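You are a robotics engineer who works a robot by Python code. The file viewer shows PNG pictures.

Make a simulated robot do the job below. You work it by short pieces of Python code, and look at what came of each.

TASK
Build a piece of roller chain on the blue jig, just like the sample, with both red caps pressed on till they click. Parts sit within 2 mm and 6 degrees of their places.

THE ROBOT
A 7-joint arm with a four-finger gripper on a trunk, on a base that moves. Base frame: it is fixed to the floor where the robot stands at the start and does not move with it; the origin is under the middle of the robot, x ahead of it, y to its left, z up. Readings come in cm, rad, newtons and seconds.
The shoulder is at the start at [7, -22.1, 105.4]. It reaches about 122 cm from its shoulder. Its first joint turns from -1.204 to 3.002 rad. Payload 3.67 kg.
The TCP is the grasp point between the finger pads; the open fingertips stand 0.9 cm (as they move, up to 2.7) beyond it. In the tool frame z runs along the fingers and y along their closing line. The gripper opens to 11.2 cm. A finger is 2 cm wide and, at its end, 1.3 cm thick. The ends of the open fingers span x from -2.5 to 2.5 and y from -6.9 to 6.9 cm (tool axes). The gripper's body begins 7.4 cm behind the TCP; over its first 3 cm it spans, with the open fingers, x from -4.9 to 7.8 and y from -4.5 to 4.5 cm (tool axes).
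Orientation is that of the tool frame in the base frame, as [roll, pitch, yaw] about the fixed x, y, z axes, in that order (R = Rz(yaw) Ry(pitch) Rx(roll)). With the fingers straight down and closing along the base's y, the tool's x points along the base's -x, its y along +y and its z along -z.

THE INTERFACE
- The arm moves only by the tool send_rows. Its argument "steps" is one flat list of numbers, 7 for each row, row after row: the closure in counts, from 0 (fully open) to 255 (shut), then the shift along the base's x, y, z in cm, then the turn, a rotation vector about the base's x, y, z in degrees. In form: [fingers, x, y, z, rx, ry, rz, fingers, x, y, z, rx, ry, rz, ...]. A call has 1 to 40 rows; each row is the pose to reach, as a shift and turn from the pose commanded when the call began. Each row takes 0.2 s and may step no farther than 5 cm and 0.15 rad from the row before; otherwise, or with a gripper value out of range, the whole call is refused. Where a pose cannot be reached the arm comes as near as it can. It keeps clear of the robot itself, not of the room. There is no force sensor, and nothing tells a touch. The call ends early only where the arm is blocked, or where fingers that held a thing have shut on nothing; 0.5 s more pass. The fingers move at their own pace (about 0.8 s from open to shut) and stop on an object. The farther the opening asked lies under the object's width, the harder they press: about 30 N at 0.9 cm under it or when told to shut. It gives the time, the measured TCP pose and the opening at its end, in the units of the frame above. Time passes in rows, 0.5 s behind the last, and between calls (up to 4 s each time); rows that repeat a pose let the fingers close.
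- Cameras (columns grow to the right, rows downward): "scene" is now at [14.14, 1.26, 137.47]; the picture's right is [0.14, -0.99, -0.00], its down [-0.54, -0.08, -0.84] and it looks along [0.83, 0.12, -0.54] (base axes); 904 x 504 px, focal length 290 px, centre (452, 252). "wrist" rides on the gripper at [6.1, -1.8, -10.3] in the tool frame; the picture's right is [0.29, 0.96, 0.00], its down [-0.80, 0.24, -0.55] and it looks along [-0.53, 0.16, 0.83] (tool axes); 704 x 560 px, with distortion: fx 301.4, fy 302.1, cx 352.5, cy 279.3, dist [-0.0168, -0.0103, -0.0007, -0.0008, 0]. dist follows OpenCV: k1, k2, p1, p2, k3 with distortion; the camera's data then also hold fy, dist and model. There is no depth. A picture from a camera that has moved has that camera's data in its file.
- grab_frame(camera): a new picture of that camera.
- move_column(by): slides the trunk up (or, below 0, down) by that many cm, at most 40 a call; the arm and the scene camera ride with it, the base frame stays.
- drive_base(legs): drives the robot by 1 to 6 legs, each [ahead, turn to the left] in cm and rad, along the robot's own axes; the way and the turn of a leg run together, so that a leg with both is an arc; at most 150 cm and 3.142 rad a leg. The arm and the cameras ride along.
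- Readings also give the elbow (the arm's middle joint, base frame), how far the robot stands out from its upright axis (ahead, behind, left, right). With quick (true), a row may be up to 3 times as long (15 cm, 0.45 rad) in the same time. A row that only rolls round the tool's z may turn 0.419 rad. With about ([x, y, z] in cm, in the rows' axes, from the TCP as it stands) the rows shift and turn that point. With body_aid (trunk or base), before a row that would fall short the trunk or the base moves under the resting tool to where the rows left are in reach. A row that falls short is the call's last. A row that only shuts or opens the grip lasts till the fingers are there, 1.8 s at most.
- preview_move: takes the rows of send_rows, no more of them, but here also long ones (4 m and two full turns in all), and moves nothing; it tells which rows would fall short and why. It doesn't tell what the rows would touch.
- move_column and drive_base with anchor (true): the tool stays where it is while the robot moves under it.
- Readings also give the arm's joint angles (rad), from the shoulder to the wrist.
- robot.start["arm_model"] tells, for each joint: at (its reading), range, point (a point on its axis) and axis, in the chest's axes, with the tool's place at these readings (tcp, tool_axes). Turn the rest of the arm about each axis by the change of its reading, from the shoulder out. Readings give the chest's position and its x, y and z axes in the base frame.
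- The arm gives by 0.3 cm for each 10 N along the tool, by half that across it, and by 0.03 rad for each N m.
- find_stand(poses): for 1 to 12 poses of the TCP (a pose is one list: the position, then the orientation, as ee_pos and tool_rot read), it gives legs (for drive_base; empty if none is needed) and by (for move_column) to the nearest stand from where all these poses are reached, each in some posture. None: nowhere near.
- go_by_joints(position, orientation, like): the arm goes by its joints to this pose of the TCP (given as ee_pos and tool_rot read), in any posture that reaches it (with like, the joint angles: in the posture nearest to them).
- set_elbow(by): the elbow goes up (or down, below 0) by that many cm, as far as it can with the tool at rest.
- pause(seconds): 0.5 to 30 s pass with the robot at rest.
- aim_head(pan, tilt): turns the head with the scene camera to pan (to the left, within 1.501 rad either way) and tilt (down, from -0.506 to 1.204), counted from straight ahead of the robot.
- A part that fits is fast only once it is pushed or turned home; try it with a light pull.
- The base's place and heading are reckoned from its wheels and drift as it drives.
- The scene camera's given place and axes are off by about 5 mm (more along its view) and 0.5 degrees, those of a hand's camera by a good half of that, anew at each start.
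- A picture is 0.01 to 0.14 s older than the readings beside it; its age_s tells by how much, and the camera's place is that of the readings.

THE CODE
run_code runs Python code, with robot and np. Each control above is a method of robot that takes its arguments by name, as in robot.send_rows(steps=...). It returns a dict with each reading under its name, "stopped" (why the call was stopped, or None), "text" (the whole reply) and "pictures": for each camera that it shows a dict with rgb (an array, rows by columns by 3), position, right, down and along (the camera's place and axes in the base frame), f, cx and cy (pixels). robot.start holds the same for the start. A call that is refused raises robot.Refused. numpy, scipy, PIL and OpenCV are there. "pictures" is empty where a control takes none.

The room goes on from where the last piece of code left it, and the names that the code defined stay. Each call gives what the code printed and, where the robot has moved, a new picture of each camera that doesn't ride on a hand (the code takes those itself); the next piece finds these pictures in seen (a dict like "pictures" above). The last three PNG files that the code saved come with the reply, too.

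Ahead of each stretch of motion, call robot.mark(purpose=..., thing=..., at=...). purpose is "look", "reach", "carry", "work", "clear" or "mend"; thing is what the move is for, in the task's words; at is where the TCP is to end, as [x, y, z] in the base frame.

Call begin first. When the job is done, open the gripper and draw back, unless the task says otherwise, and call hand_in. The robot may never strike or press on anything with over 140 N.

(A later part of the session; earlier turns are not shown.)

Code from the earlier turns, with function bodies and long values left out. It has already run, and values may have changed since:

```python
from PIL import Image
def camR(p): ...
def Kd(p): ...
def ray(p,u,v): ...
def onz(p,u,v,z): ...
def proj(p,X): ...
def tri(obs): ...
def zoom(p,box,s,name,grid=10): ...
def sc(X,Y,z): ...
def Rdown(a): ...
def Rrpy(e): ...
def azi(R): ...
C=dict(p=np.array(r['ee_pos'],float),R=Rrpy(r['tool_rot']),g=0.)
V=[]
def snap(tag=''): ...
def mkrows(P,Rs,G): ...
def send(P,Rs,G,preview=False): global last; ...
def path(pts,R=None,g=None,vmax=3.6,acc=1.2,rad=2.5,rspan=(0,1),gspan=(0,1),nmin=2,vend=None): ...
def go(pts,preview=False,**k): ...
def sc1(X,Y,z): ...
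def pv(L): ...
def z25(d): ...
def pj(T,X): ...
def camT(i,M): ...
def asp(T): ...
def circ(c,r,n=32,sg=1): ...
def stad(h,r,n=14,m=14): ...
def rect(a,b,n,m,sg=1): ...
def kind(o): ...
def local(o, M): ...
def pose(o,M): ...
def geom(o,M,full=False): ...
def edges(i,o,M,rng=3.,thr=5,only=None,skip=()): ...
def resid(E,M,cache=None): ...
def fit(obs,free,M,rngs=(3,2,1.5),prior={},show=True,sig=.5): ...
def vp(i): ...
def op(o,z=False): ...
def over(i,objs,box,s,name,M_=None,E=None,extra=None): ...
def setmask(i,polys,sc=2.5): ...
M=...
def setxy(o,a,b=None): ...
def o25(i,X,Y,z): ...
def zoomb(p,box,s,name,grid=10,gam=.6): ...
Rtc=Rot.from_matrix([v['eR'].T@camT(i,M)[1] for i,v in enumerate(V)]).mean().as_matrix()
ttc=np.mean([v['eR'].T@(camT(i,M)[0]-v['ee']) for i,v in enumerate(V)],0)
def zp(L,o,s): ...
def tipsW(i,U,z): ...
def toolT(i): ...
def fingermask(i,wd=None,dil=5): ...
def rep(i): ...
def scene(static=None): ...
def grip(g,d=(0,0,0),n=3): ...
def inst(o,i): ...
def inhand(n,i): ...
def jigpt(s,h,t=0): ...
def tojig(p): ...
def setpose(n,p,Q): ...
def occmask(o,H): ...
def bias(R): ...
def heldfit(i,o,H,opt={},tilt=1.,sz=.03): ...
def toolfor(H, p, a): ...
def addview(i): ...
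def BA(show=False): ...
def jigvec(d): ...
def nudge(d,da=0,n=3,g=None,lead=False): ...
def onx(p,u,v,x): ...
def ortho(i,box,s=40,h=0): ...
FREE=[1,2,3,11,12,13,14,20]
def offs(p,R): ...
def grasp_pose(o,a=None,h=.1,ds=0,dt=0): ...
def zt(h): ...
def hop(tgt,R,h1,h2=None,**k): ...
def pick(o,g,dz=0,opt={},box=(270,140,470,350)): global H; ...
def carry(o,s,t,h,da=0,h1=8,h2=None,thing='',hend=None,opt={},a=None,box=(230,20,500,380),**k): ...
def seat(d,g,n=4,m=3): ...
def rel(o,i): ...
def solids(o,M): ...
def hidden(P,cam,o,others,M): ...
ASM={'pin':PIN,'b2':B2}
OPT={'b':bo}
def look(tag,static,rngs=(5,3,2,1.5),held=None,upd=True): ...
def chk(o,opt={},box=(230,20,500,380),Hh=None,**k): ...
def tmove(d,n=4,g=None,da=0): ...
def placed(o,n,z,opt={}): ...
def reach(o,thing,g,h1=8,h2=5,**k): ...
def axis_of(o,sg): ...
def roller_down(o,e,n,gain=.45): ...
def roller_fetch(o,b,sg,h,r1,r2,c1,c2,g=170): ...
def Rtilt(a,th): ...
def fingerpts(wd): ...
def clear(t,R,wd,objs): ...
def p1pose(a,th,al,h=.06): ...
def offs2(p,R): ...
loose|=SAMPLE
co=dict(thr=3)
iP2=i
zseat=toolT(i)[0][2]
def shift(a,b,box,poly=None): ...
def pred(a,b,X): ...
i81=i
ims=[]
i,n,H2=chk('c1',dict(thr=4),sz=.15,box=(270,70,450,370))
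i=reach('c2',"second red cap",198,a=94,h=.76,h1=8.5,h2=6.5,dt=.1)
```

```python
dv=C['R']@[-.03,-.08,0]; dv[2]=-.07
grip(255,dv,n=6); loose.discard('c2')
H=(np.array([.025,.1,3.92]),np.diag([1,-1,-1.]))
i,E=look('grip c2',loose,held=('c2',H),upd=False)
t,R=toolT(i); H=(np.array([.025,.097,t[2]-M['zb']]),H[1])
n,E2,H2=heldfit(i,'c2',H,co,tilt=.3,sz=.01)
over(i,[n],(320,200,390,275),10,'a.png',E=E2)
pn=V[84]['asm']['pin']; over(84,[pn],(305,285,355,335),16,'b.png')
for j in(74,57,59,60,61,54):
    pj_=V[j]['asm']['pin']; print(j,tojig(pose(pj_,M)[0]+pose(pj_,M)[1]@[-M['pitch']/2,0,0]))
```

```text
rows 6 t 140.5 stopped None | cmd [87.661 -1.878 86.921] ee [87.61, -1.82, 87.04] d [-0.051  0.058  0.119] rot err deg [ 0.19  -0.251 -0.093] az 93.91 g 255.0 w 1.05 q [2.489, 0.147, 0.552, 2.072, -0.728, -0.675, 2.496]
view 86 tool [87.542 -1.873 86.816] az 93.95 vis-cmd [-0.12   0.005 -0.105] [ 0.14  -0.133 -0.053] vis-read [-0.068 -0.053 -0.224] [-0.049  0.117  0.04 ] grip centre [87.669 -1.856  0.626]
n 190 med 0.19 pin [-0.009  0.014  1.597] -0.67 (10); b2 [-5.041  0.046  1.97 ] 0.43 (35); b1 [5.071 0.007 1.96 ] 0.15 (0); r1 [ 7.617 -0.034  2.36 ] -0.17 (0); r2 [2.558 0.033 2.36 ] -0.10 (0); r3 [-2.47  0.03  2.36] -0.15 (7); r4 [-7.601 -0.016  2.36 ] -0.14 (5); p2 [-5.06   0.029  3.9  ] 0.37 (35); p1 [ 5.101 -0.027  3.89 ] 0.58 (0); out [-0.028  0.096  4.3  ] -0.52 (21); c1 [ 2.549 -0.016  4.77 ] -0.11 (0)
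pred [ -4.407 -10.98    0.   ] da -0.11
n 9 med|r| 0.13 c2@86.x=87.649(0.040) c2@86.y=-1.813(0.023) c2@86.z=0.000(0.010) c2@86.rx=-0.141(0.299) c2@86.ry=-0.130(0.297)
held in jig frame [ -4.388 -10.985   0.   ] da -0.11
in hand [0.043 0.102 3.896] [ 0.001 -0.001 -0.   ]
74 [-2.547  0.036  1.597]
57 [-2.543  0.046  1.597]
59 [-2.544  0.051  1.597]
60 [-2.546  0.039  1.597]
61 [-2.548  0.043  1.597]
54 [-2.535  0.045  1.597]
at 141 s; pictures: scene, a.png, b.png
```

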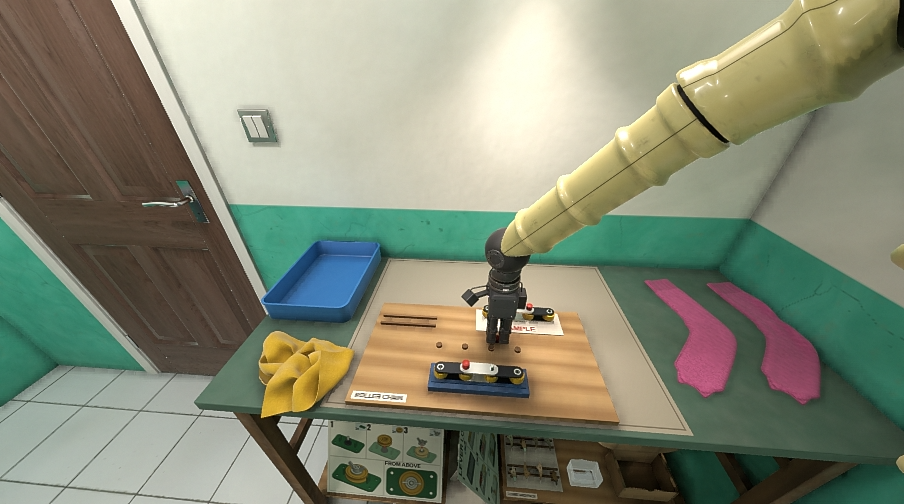

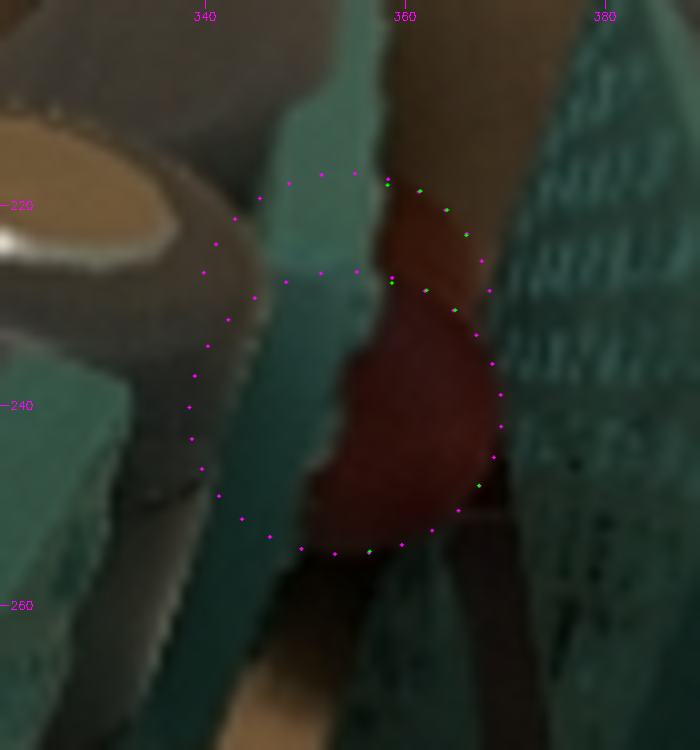

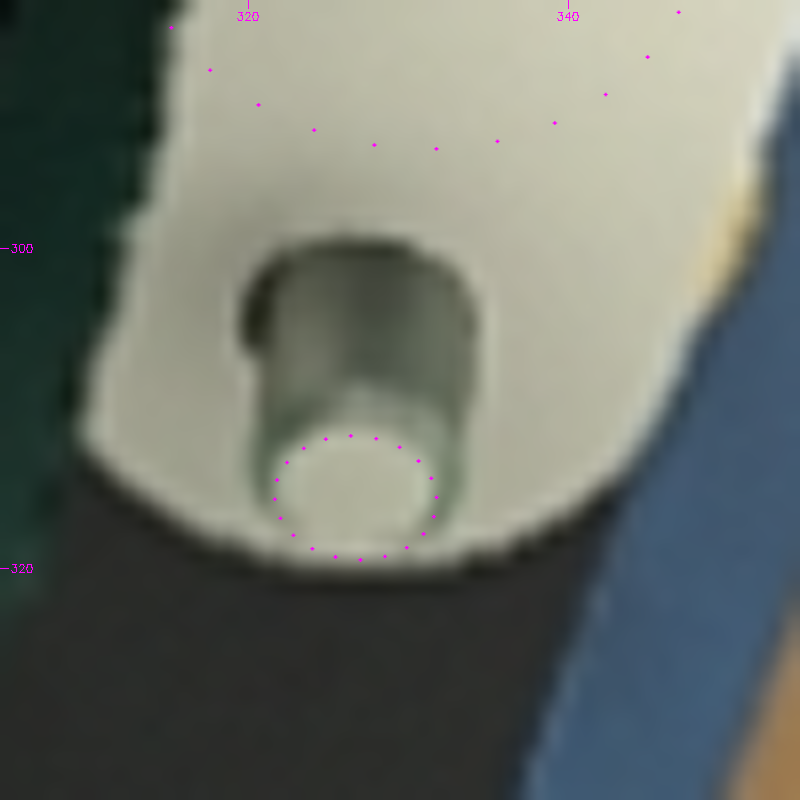

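```python
H=(np.array([.033,.098,3.895]),np.diag([1,-1,-1.]))
e=np.array([-2.535,.036,0])
i,n,H2=carry('c2',e[0],e[1],5.98,0,h1=7,h2=9.5,thing="second red cap",hend=4.75,acc=.9,opt=co)
```

```text
every row is in reach
rows 10 t 142.8 stopped None | cmd [76.514 -0.8   92.823] ee [76.52, -0.76, 92.88] d [0.006 0.04  0.057] rot err deg [ 0.121 -0.083 -0.03 ] az 94.02 g 255.0 w 1.05 q [2.683, 0.169, 0.642, 2.279, -0.656, -0.682, 2.588]
view 87 tool [76.431 -0.805 92.73 ] az 94.00 vis-cmd [-0.083 -0.006 -0.093] [ 0.062  0.017 -0.053] vis-read [-0.089 -0.045 -0.15 ] [-0.059  0.1   -0.023] grip centre [76.549 -0.793  6.54 ]
n 209 med 0.13 pin [-0.009  0.005  1.597] -0.70 (0); b2 [-5.053  0.063  1.97 ] 0.51 (0); b1 [5.071 0.015 1.96 ] 0.16 (8); r1 [ 7.615 -0.04   2.36 ] -0.17 (2); r2 [2.558 0.033 2.36 ] -0.10 (0); r3 [-2.464  0.035  2.36 ] -0.15 (0); r4 [-7.601 -0.032  2.36 ] -0.14 (0); p2 [-5.062 -0.007  3.9  ] 0.43 (0); p1 [ 5.101 -0.01   3.89 ] 0.46 (13); out [-0.036  0.055  4.3  ] -0.42 (28); c1 [ 2.549 -0.01   4.77 ] -0.11 (28)
pred [-2.553  0.037  5.915] da -0.05
n 10 med|r| 0.08 c2@87.x=76.506(0.033) c2@87.y=-0.745(0.029) c2@87.z=5.915(0.030) c2@87.rx=0.029(0.967) c2@87.ry=-0.071(0.924)
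held in jig frame [-2.535  0.055  5.915] da -0.05
in hand [0.051 0.08  3.895] [0.016 0.007 0.   ]
at 143 s; pictures: scene, a.png
```

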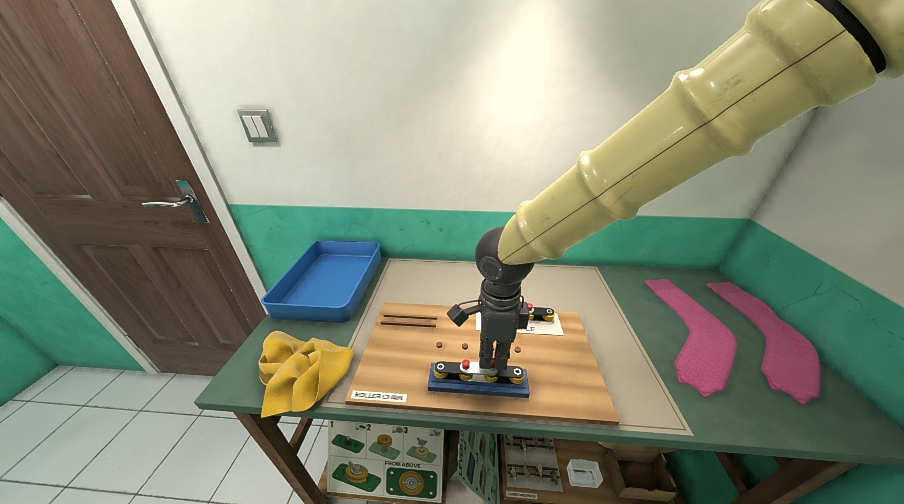

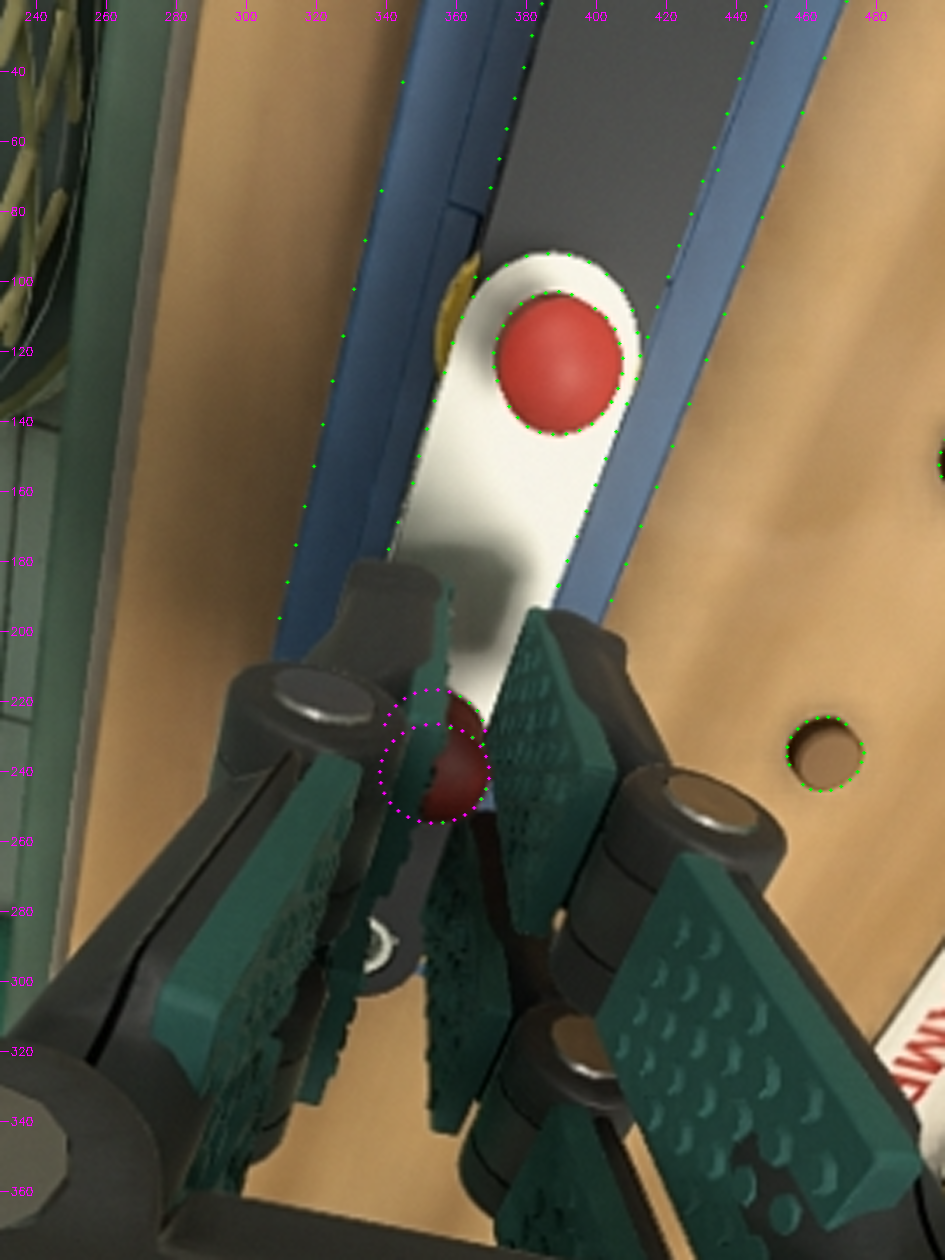

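```python
robot.mark(purpose="work",thing="second red cap",at=list(C['p']-[0,0,1.2]))
nudge([0,0,-.62],0,n=4)
i,n,H2=chk('c2',co)
c=tojig(pose(n,M)[0])
if c[2]<5.48:
    nudge([.4*(e[0]-c[0]),.4*(e[1]-c[1]),-1.53],0,n=8,lead=True)
    i,n,H2=chk('c2',co,sz=.15); iP2=i
    zseat=toolT(i)[0][2]; print('seat',zseat)
```

```text
rows 4 t 144.0 stopped None | cmd [76.514 -0.8   92.203] ee [76.62, -0.76, 92.25] d [0.106 0.04  0.047] rot err deg [ 0.121 -0.083 -0.03 ] az 94.02 g 255.0 w 1.05 q [2.676, 0.161, 0.635, 2.281, -0.66, -0.667, 2.59]
view 88 tool [76.468 -0.828 92.158] az 94.02 vis-cmd [-0.046 -0.028 -0.045] [ 0.058  0.06  -0.032] vis-read [-0.152 -0.068 -0.092] [-0.063  0.143 -0.002] grip centre [76.584 -0.816  5.968]
n 210 med 0.12 pin [-0.009  0.005  1.597] -0.70 (0); b2 [-5.053  0.063  1.97 ] 0.51 (0); b1 [5.071 0.021 1.96 ] 0.19 (8); r1 [ 7.614 -0.044  2.36 ] -0.17 (1); r2 [2.558 0.033 2.36 ] -0.10 (0); r3 [-2.464  0.035  2.36 ] -0.15 (0); r4 [-7.601 -0.032  2.36 ] -0.14 (0); p2 [-5.062 -0.004  3.9  ] 0.41 (1); p1 [ 5.101 -0.007  3.89 ] 0.38 (12); out [-0.045  0.055  4.3  ] -0.48 (28); c1 [ 2.544 -0.009  4.77 ] -0.11 (30)
pred [-2.578  0.004  5.343] da -0.03
n 11 med|r| 0.21 c2@88.x=76.546(0.035) c2@88.y=-0.767(0.029) c2@88.z=5.343(0.030) c2@88.rx=0.078(0.967) c2@88.ry=-0.086(0.920)
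held in jig frame [-2.56   0.016  5.343] da -0.03
in hand [0.051 0.086 3.895] [0.023 0.025 0.   ]
rows 8 t 145.7 stopped None | cmd [76.505 -0.79  90.673] ee [76.48, -0.65, 91.74] d [-0.025  0.14   1.067] rot err deg [ 0.133 -0.254 -0.031] az 94.02 g 255.0 w 1.05 q [2.672, 0.147, 0.627, 2.283, -0.661, -0.648, 2.59]
view 89 tool [76.425 -0.791 91.63 ] az 94.03 vis-cmd [-0.081 -0.001  0.957] [ 0.055 -0.154 -0.024] vis-read [-0.055 -0.141 -0.11 ] [-0.078  0.101  0.006] grip centre [76.553 -0.78   5.44 ]
n 212 med 0.13 pin [-0.009  0.006  1.597] -0.70 (2); b2 [-5.053  0.063  1.97 ] 0.51 (0); b1 [5.071 0.019 1.96 ] 0.17 (8); r1 [ 7.612 -0.048  2.36 ] -0.17 (1); r2 [2.558 0.033 2.36 ] -0.10 (0); r3 [-2.464  0.035  2.36 ] -0.15 (0); r4 [-7.601 -0.032  2.36 ] -0.14 (0); p2 [-5.062 -0.002  3.9  ] 0.40 (2); p1 [ 5.101 -0.008  3.89 ] 0.37 (9); out [-0.047  0.056  4.3  ] -0.50 (26); c1 [ 2.539 -0.011  4.77 ] -0.11 (32)
pred [-2.54   0.03   4.815] da -0.02
n 8 med|r| 0.16 c2@89.x=76.533(0.055) c2@89.y=-0.738(0.067) c2@89.z=4.811(0.147) c2@89.rx=-0.125(0.975) c2@89.ry=-0.098(0.924)
held in jig frame [-2.531  0.027  4.811] da -0.02
in hand [0.042 0.102 3.899] [0.032 0.054 0.   ]
seat 91.62967378062172
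at 146 s; pictures: scene, a.png
```

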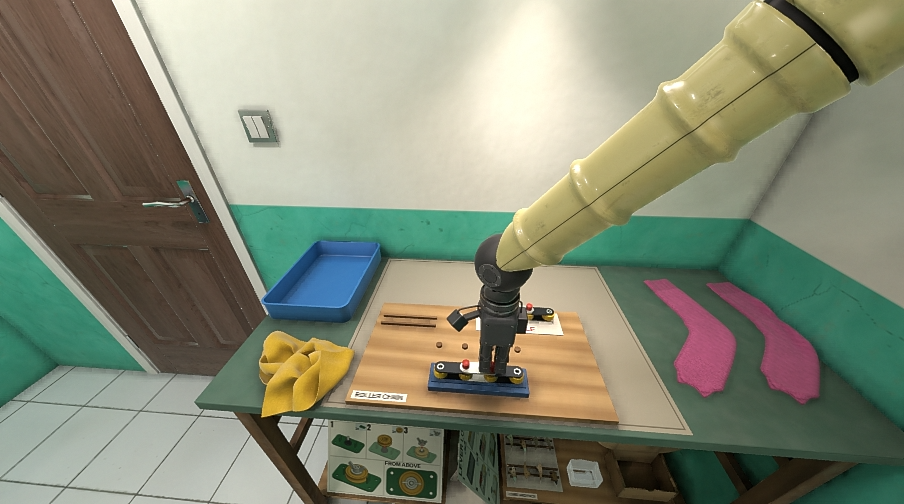

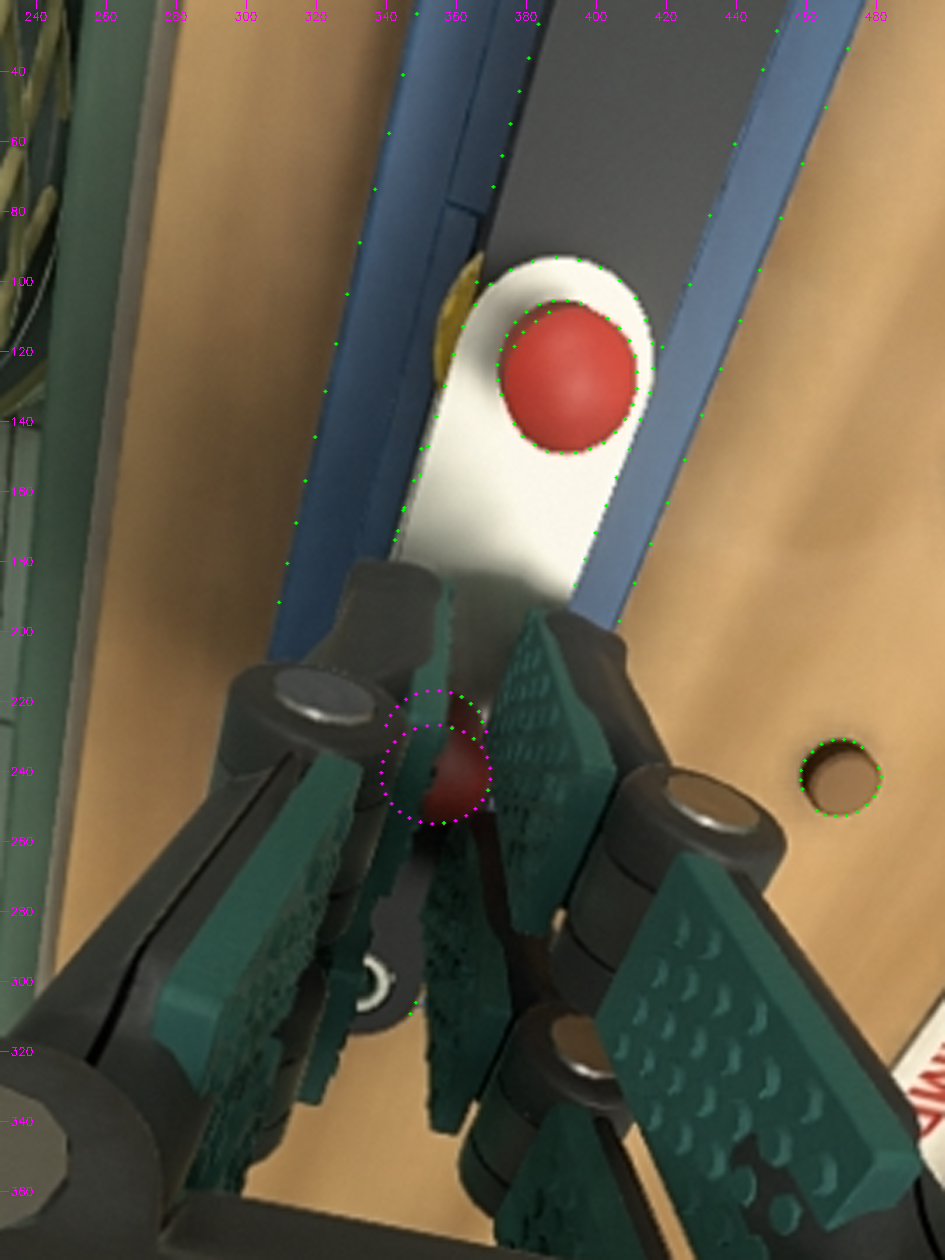

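```python
nudge([0,0,zseat+.46-C['p'][2]],0,n=6)
i,n,H2=chk('c2',co,sz=.15)
a,b=iP2,i
print('rise',toolT(i)[0][2]-zseat)
print('cap1 meas',shift(a,b,(368,100,416,155)),'if resting',pred(a,b,jigpt(2.54,5.9,0)))
print('grey end meas',shift(a,b,(370,88,412,102)),'if resting',pred(a,b,jigpt(3.6,4.7,0)))
print('far bushing meas',shift(a,b,(335,292,344,310)),'if resting',pred(a,b,jigpt(-7.6,4.3,-.5)))
print('knob meas',shift(a,b,(455,227,485,257)),'if resting',pred(a,b,pose('k3',M)[0]+[0,0,.4]))
for j in(a,b):
    nn=V[j]['asm']['c1']; no=V[j]['asm']['out']; M2=dict(M); fit([(j,nn),(j,no,OPT['out'])],op(nn,1)+op(no,1),M2)
ims=[]
for j in(a,b):
    zoomb(V[j],(310,70,490,330),4,'b.png',grid=20,gam=.7); ims.append(np.array(Image.open('b.png')))
Image.fromarray(np.hstack(ims)).save('b.png')
```

```text
rows 6 t 147.3 stopped None | cmd [76.505 -0.79  92.09 ] ee [76.58, -0.62, 92.06] d [ 0.075  0.17  -0.03 ] rot err deg [-0.125  0.14  -0.088] az 93.97 g 255.0 w 1.05 q [2.674, 0.155, 0.635, 2.281, -0.663, -0.667, 2.594]
view 90 tool [76.446 -0.766 91.991] az 94.04 vis-cmd [-0.06   0.024 -0.098] [-0.088  0.027 -0.013] vis-read [-0.134 -0.146 -0.069] [ 0.037 -0.113  0.075] grip centre [76.564 -0.763  5.801]
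n 209 med 0.15 pin [-0.009  0.004  1.597] -0.70 (3); b2 [-5.053  0.063  1.97 ] 0.51 (0); b1 [5.071 0.016 1.96 ] 0.19 (8); r1 [ 7.612 -0.048  2.36 ] -0.17 (0); r2 [2.556 0.037 2.36 ] -0.10 (1); r3 [-2.464  0.035  2.36 ] -0.15 (0); r4 [-7.601 -0.032  2.36 ] -0.14 (0); p2 [-5.062 -0.005  3.9  ] 0.42 (1); p1 [ 5.102 -0.047  3.89 ] 0.42 (13); out [-0.034  0.032  4.3  ] -0.63 (20); c1 [ 2.545 -0.046  4.77 ] -0.11 (32)
pred [-2.525  0.021  5.176] da -0.01
n 8 med|r| 0.19 c2@90.x=76.555(0.057) c2@90.y=-0.724(0.067) c2@90.z=5.169(0.147) c2@90.rx=0.105(0.977) c2@90.ry=0.092(0.925)
held in jig frame [-2.518  0.004  5.169] da -0.01
in hand [0.04  0.115 3.902] [ 0.072 -0.006 -0.   ]
rise 0.3615781649057084
cap1 meas [-0.027 -0.559] if resting [-1.382 -0.838]
grey end meas [-0.028 -0.094] if resting [-1.345 -0.101]
far bushing meas [-0.407  0.356] if resting [ 0.042 -3.525]
knob meas [-1.567 -2.034] if resting [-1.527 -2.078]
n 46 med|r| 0.11 c1@89.x=76.219(0.030) c1@89.y=4.321(0.017) c1@89.z=4.749(0.154) out@89.x=76.297(0.036) out@89.y=1.730(0.015) out@89.a=93.258(0.657) out@89.z=4.457(0.146)
n 48 med|r| 0.10 c1@90.x=76.231(0.029) c1@90.y=4.358(0.016) c1@90.z=4.996(0.152) out@90.x=76.340(0.029) out@90.y=1.754(0.015) out@90.a=93.686(0.596) out@90.z=4.682(0.139)
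at 147 s; pictures: scene, a.png, b.png
```

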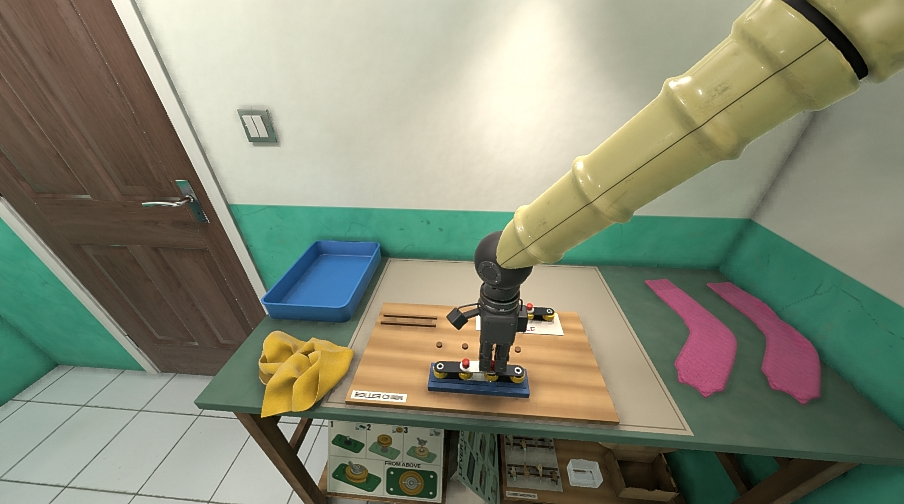

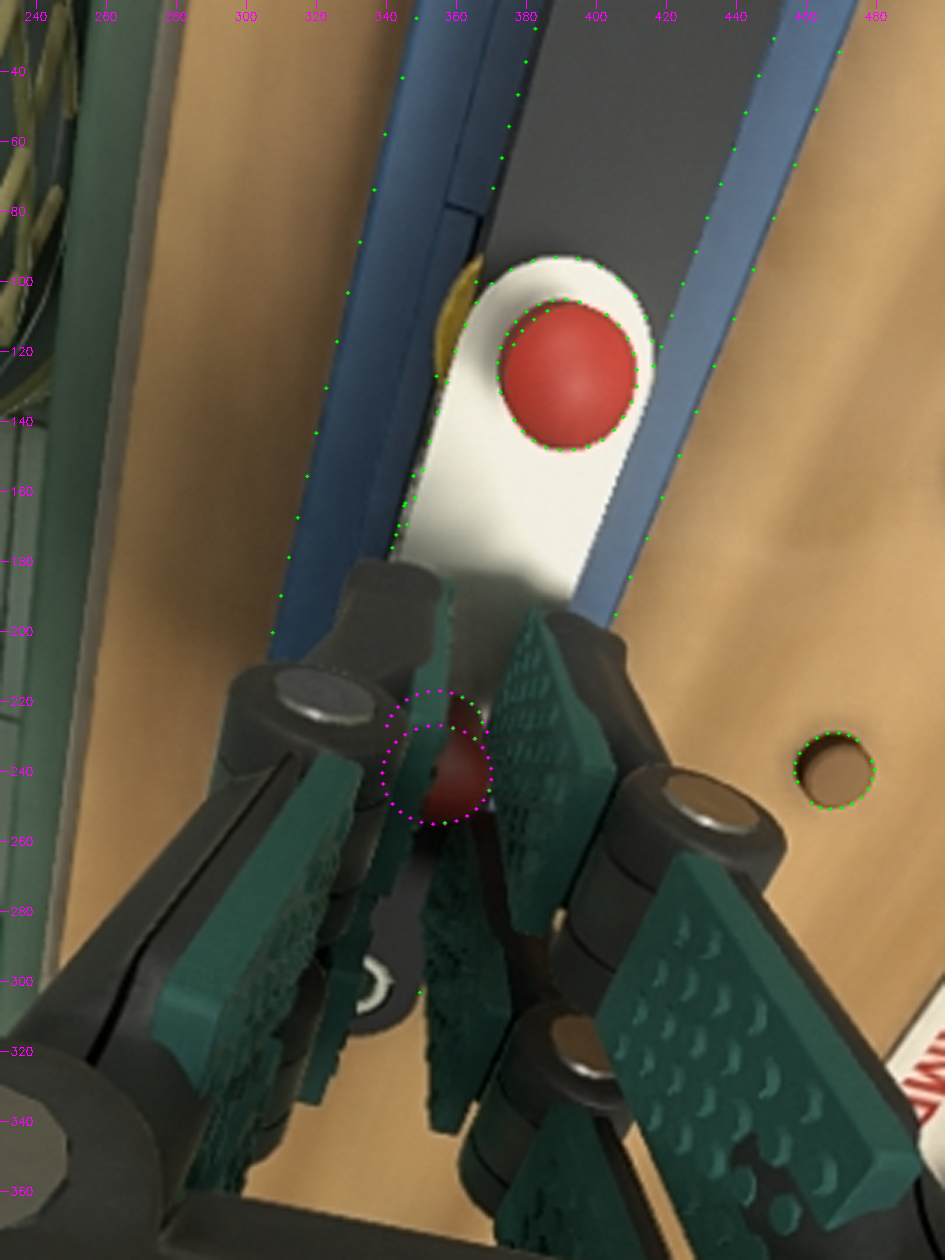

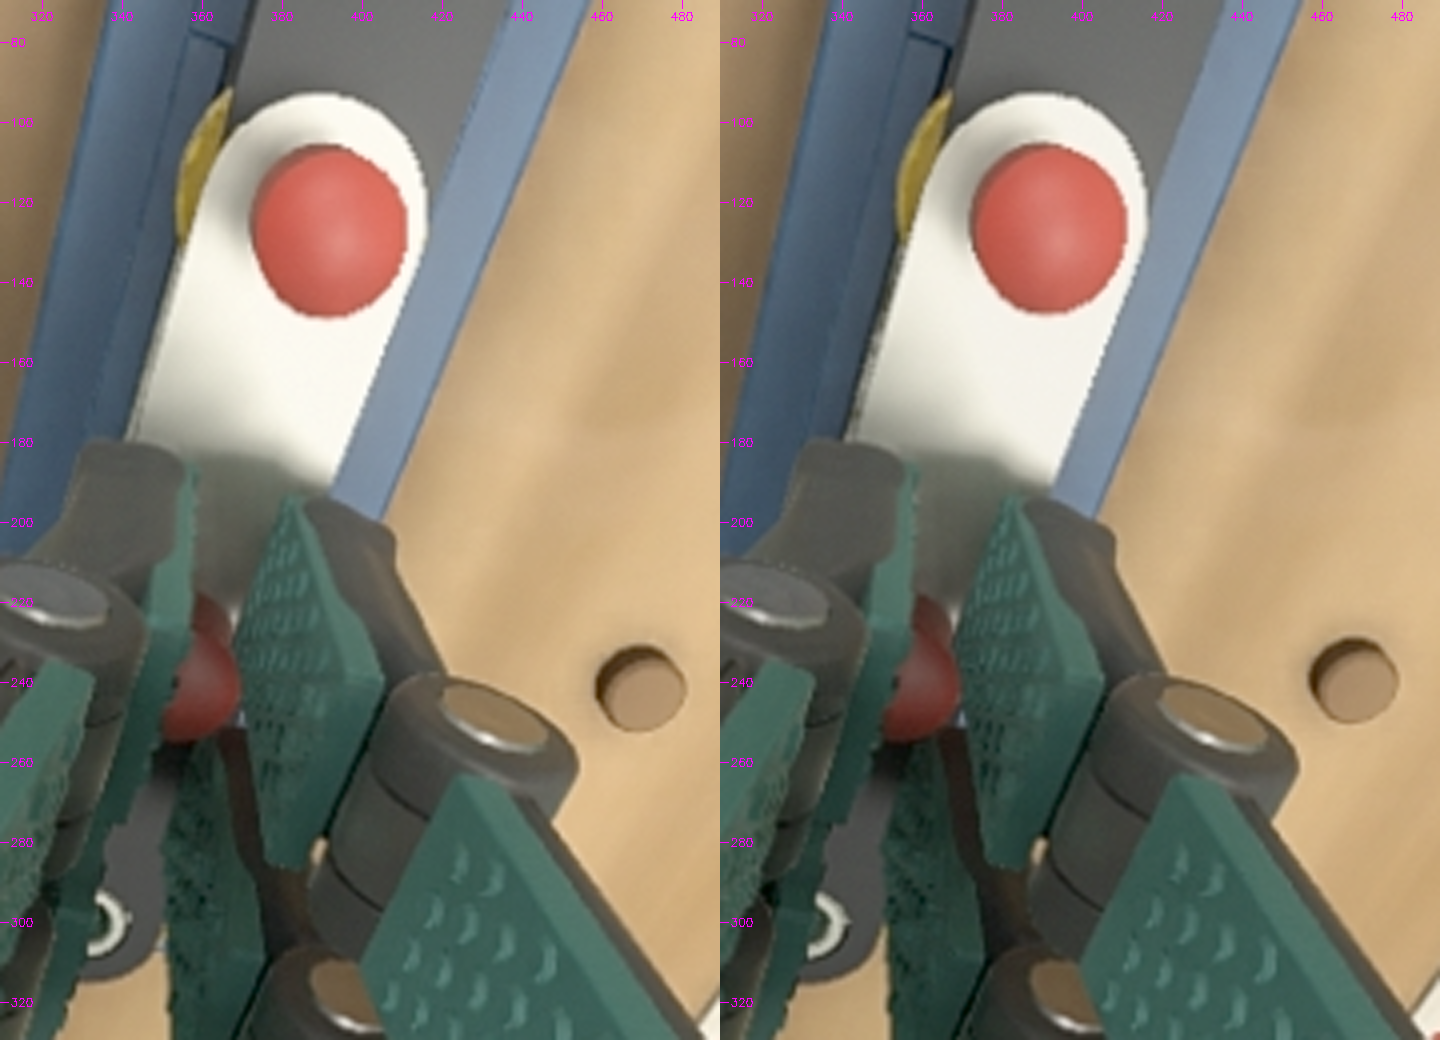

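```python
ASM.update(V[iP2]['asm'])
nudge([-.005,.015,zseat-.15-C['p'][2]],0,n=5,lead=True)
i,n,H2=chk('c2',co,sz=.15)
print(toolT(i)[0][2]-zseat)
a,b=iP2,i
print('cap1 meas',shift(a,b,(368,100,416,155)),'if resting',pred(a,b,jigpt(2.54,5.9,0)))
print('far bushing meas',shift(a,b,(335,292,344,310)),'if resting',pred(a,b,jigpt(-7.6,4.3,-.5)))
```

```text
rows 5 t 148.3 stopped None | cmd [76.491 -0.796 91.48 ] ee [76.46, -0.76, 91.84] d [-0.031  0.036  0.36 ] rot err deg [ 0.125 -0.14  -0.088] az 93.97 g 255.0 w 1.05 q [2.672, 0.152, 0.63, 2.285, -0.665, -0.653, 2.595]
view 91 tool [76.443 -0.825 91.647] az 94.04 vis-cmd [-0.047 -0.029  0.168] [ 0.132 -0.122 -0.01 ] vis-read [-0.017 -0.065 -0.193] [0.007 0.018 0.078] grip centre [76.57  -0.809  5.458]
n 211 med 0.17 pin [-0.009  0.003  1.597] -0.70 (1); b2 [-5.053  0.063  1.97 ] 0.51 (0); b1 [5.071 0.003 1.96 ] 0.15 (8); r1 [ 7.612 -0.048  2.36 ] -0.17 (0); r2 [2.558 0.033 2.36 ] -0.10 (0); r3 [-2.464  0.035  2.36 ] -0.15 (0); r4 [-7.601 -0.032  2.36 ] -0.14 (0); p2 [-5.062 -0.002  3.9  ] 0.40 (2); p1 [ 5.102 -0.049  3.89 ] 0.37 (13); out [-0.015  0.037  4.3  ] -0.60 (27); c1 [ 2.513 -0.032  4.77 ] -0.11 (32)
pred [-2.569  0.016  4.833] da -0.01
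n 9 med|r| 0.20 c2@91.x=76.550(0.055) c2@91.y=-0.765(0.067) c2@91.z=4.830(0.146) c2@91.rx=-0.102(0.975) c2@91.ry=-0.180(0.924)
held in jig frame [-2.558  0.012  4.83 ] da -0.01
in hand [0.044 0.102 3.898] [ 0.029  0.058 -0.   ]
0.01775123639362164
cap1 meas [ 0.183 -0.04 ] if resting [-0.123 -1.029]
far bushing meas [-0.018 -0.028] if resting [-0.118 -0.517]
at 148 s; pictures: scene, a.png
```

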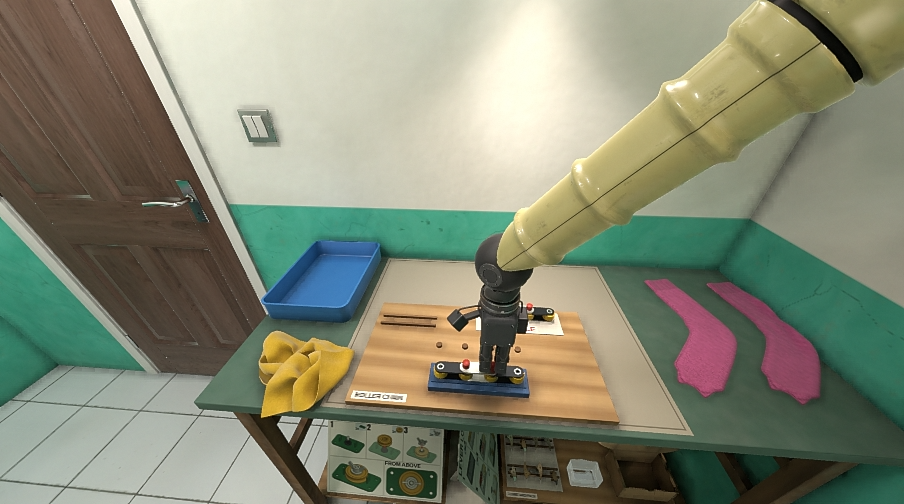

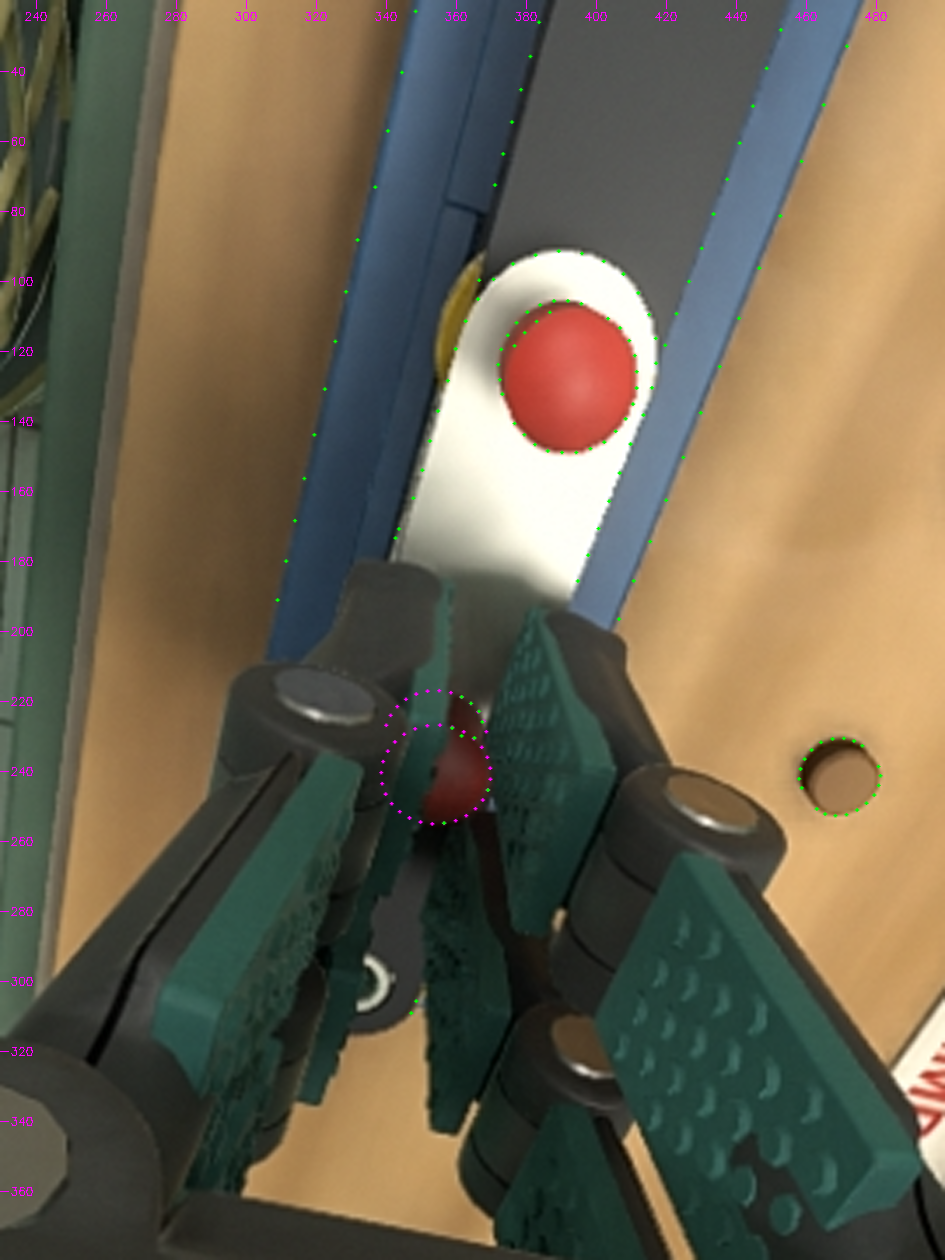

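```python
R_=Rdown(94)
for P_ in([86,-6,101],[87,-4,102]):
    T=(np.array(P_)+R_@ttc,R_@Rtc); print(pj(T,[jigpt(s,4,0) for s in(-9,0,9)]))
P_=np.array([87,-5,102.])
robot.mark(purpose="clear",thing="roller chain",at=list(P_))
grip(190,(0,0,.18),n=4)
i,n,H2=chk('c2',dict(thr=4),sz=.15,box=(270,70,450,370)); iR=i
placed('c2',n,4.77)
pts=[[C['p'][0],C['p'][1],97],P_]
print(go(pts,R=R_,g=0,preview=True,rad=3))
go(pts,R=R_,g=0,rad=3)
i,E=look('final',loose); iF=i
zoom(V[i],(100,0,400,220),5,'b.png',0)
j=scene(); zoom(V[j],(415,285,575,410),9,'c.png',0)
```

```text
[[   235.785    149.457]
 [   249.786      0.618]
 [ -8081.339 -55084.006]]
[[ 223.586  167.044]
 [ 233.292   33.511]
 [ 255.856 -144.752]]
rows 4 t 149.2 stopped None | cmd [76.491 -0.796 91.66 ] ee [76.49, -0.78, 91.8] d [-0.001  0.016  0.14 ] rot err deg [ 0.182 -0.136 -0.088] az 93.97 g 190.0 w 2.84 q [2.672, 0.152, 0.628, 2.285, -0.665, -0.651, 2.594]
view 92 tool [76.473 -0.846 91.597] az 94.01 vis-cmd [-0.017 -0.05  -0.063] [ 0.203 -0.103 -0.042] vis-read [-0.017 -0.066 -0.203] [0.021 0.033 0.046] grip centre [76.599 -0.826  5.407]
n 238 med 0.13 pin [-0.009 -0.002  1.597] -0.69 (4); b2 [-5.057  0.043  1.97 ] 0.67 (12); b1 [ 5.071 -0.002  1.96 ] 0.14 (8); r1 [ 7.612 -0.048  2.36 ] -0.17 (0); r2 [2.558 0.033 2.36 ] -0.10 (0); r3 [-2.464  0.035  2.36 ] -0.15 (0); r4 [-7.601 -0.039  2.36 ] -0.14 (3); p2 [-5.068 -0.01   3.9  ] 0.43 (14); p1 [ 5.102 -0.067  3.89 ] 0.30 (12); out [-0.003  0.029  4.3  ] -0.57 (30); c1 [ 2.518 -0.035  4.77 ] -0.11 (32)
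pred [-2.588 -0.012  4.782] da -0.04
n 33 med|r| 0.09 c2@92.x=76.538(0.025) c2@92.y=-0.767(0.047) c2@92.z=4.804(0.106) c2@92.rx=-0.107(0.851) c2@92.ry=-0.159(0.810)
held in jig frame [-2.56   0.025  4.804] da -0.04
in hand [0.061 0.062 3.873] [ 0.009 -0.036 -0.   ]
n 33 med|r| 0.11 c2@92.x=76.542(0.014) c2@92.y=-0.784(0.012)
c2 [-2.577  0.022  4.77 ] -0.04201933148792136
every row is in reach
rows 8 t 151.2 stopped None | cmd [ 87.  -5. 102.] ee [87.15, -4.91, 102.11] d [0.15 0.09 0.11] rot err deg [0.206 0.336 0.08 ] az 94.08 g 0.0 w 11.21 q [2.672, 0.305, 0.628, 2.032, -0.62, -0.972, 2.382]
view 93 tool [ 87.019  -5.009 102.029] az 94.03 vis-cmd [ 0.019 -0.009  0.029] [0.131 0.336 0.033] vis-read [-0.131 -0.099 -0.081] [-0.075  0.    -0.047] grip centre [87.119 -4.993 15.839]
n 325 med 0.15 pin [-0.01  -0.008  1.597] -0.65 (9); b2 [-5.07   0.025  1.97 ] 0.72 (36); b1 [ 5.071 -0.002  1.96 ] 0.14 (0); r1 [ 7.612 -0.048  2.36 ] -0.17 (0); r2 [2.558 0.033 2.36 ] -0.10 (0); r3 [-2.464  0.021  2.36 ] -0.15 (5); r4 [-7.608 -0.041  2.36 ] -0.14 (4); p2 [-5.074 -0.002  3.9  ] 0.51 (34); p1 [ 5.102 -0.067  3.89 ] 0.30 (0); out [0.004 0.038 4.3  ] -0.61 (27); c1 [ 2.518 -0.035  4.77 ] -0.11 (0); c2 [-2.559  0.025  4.77 ] -0.04 (35)
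at 151 s; pictures: scene, a.png, b.png, c.png
```

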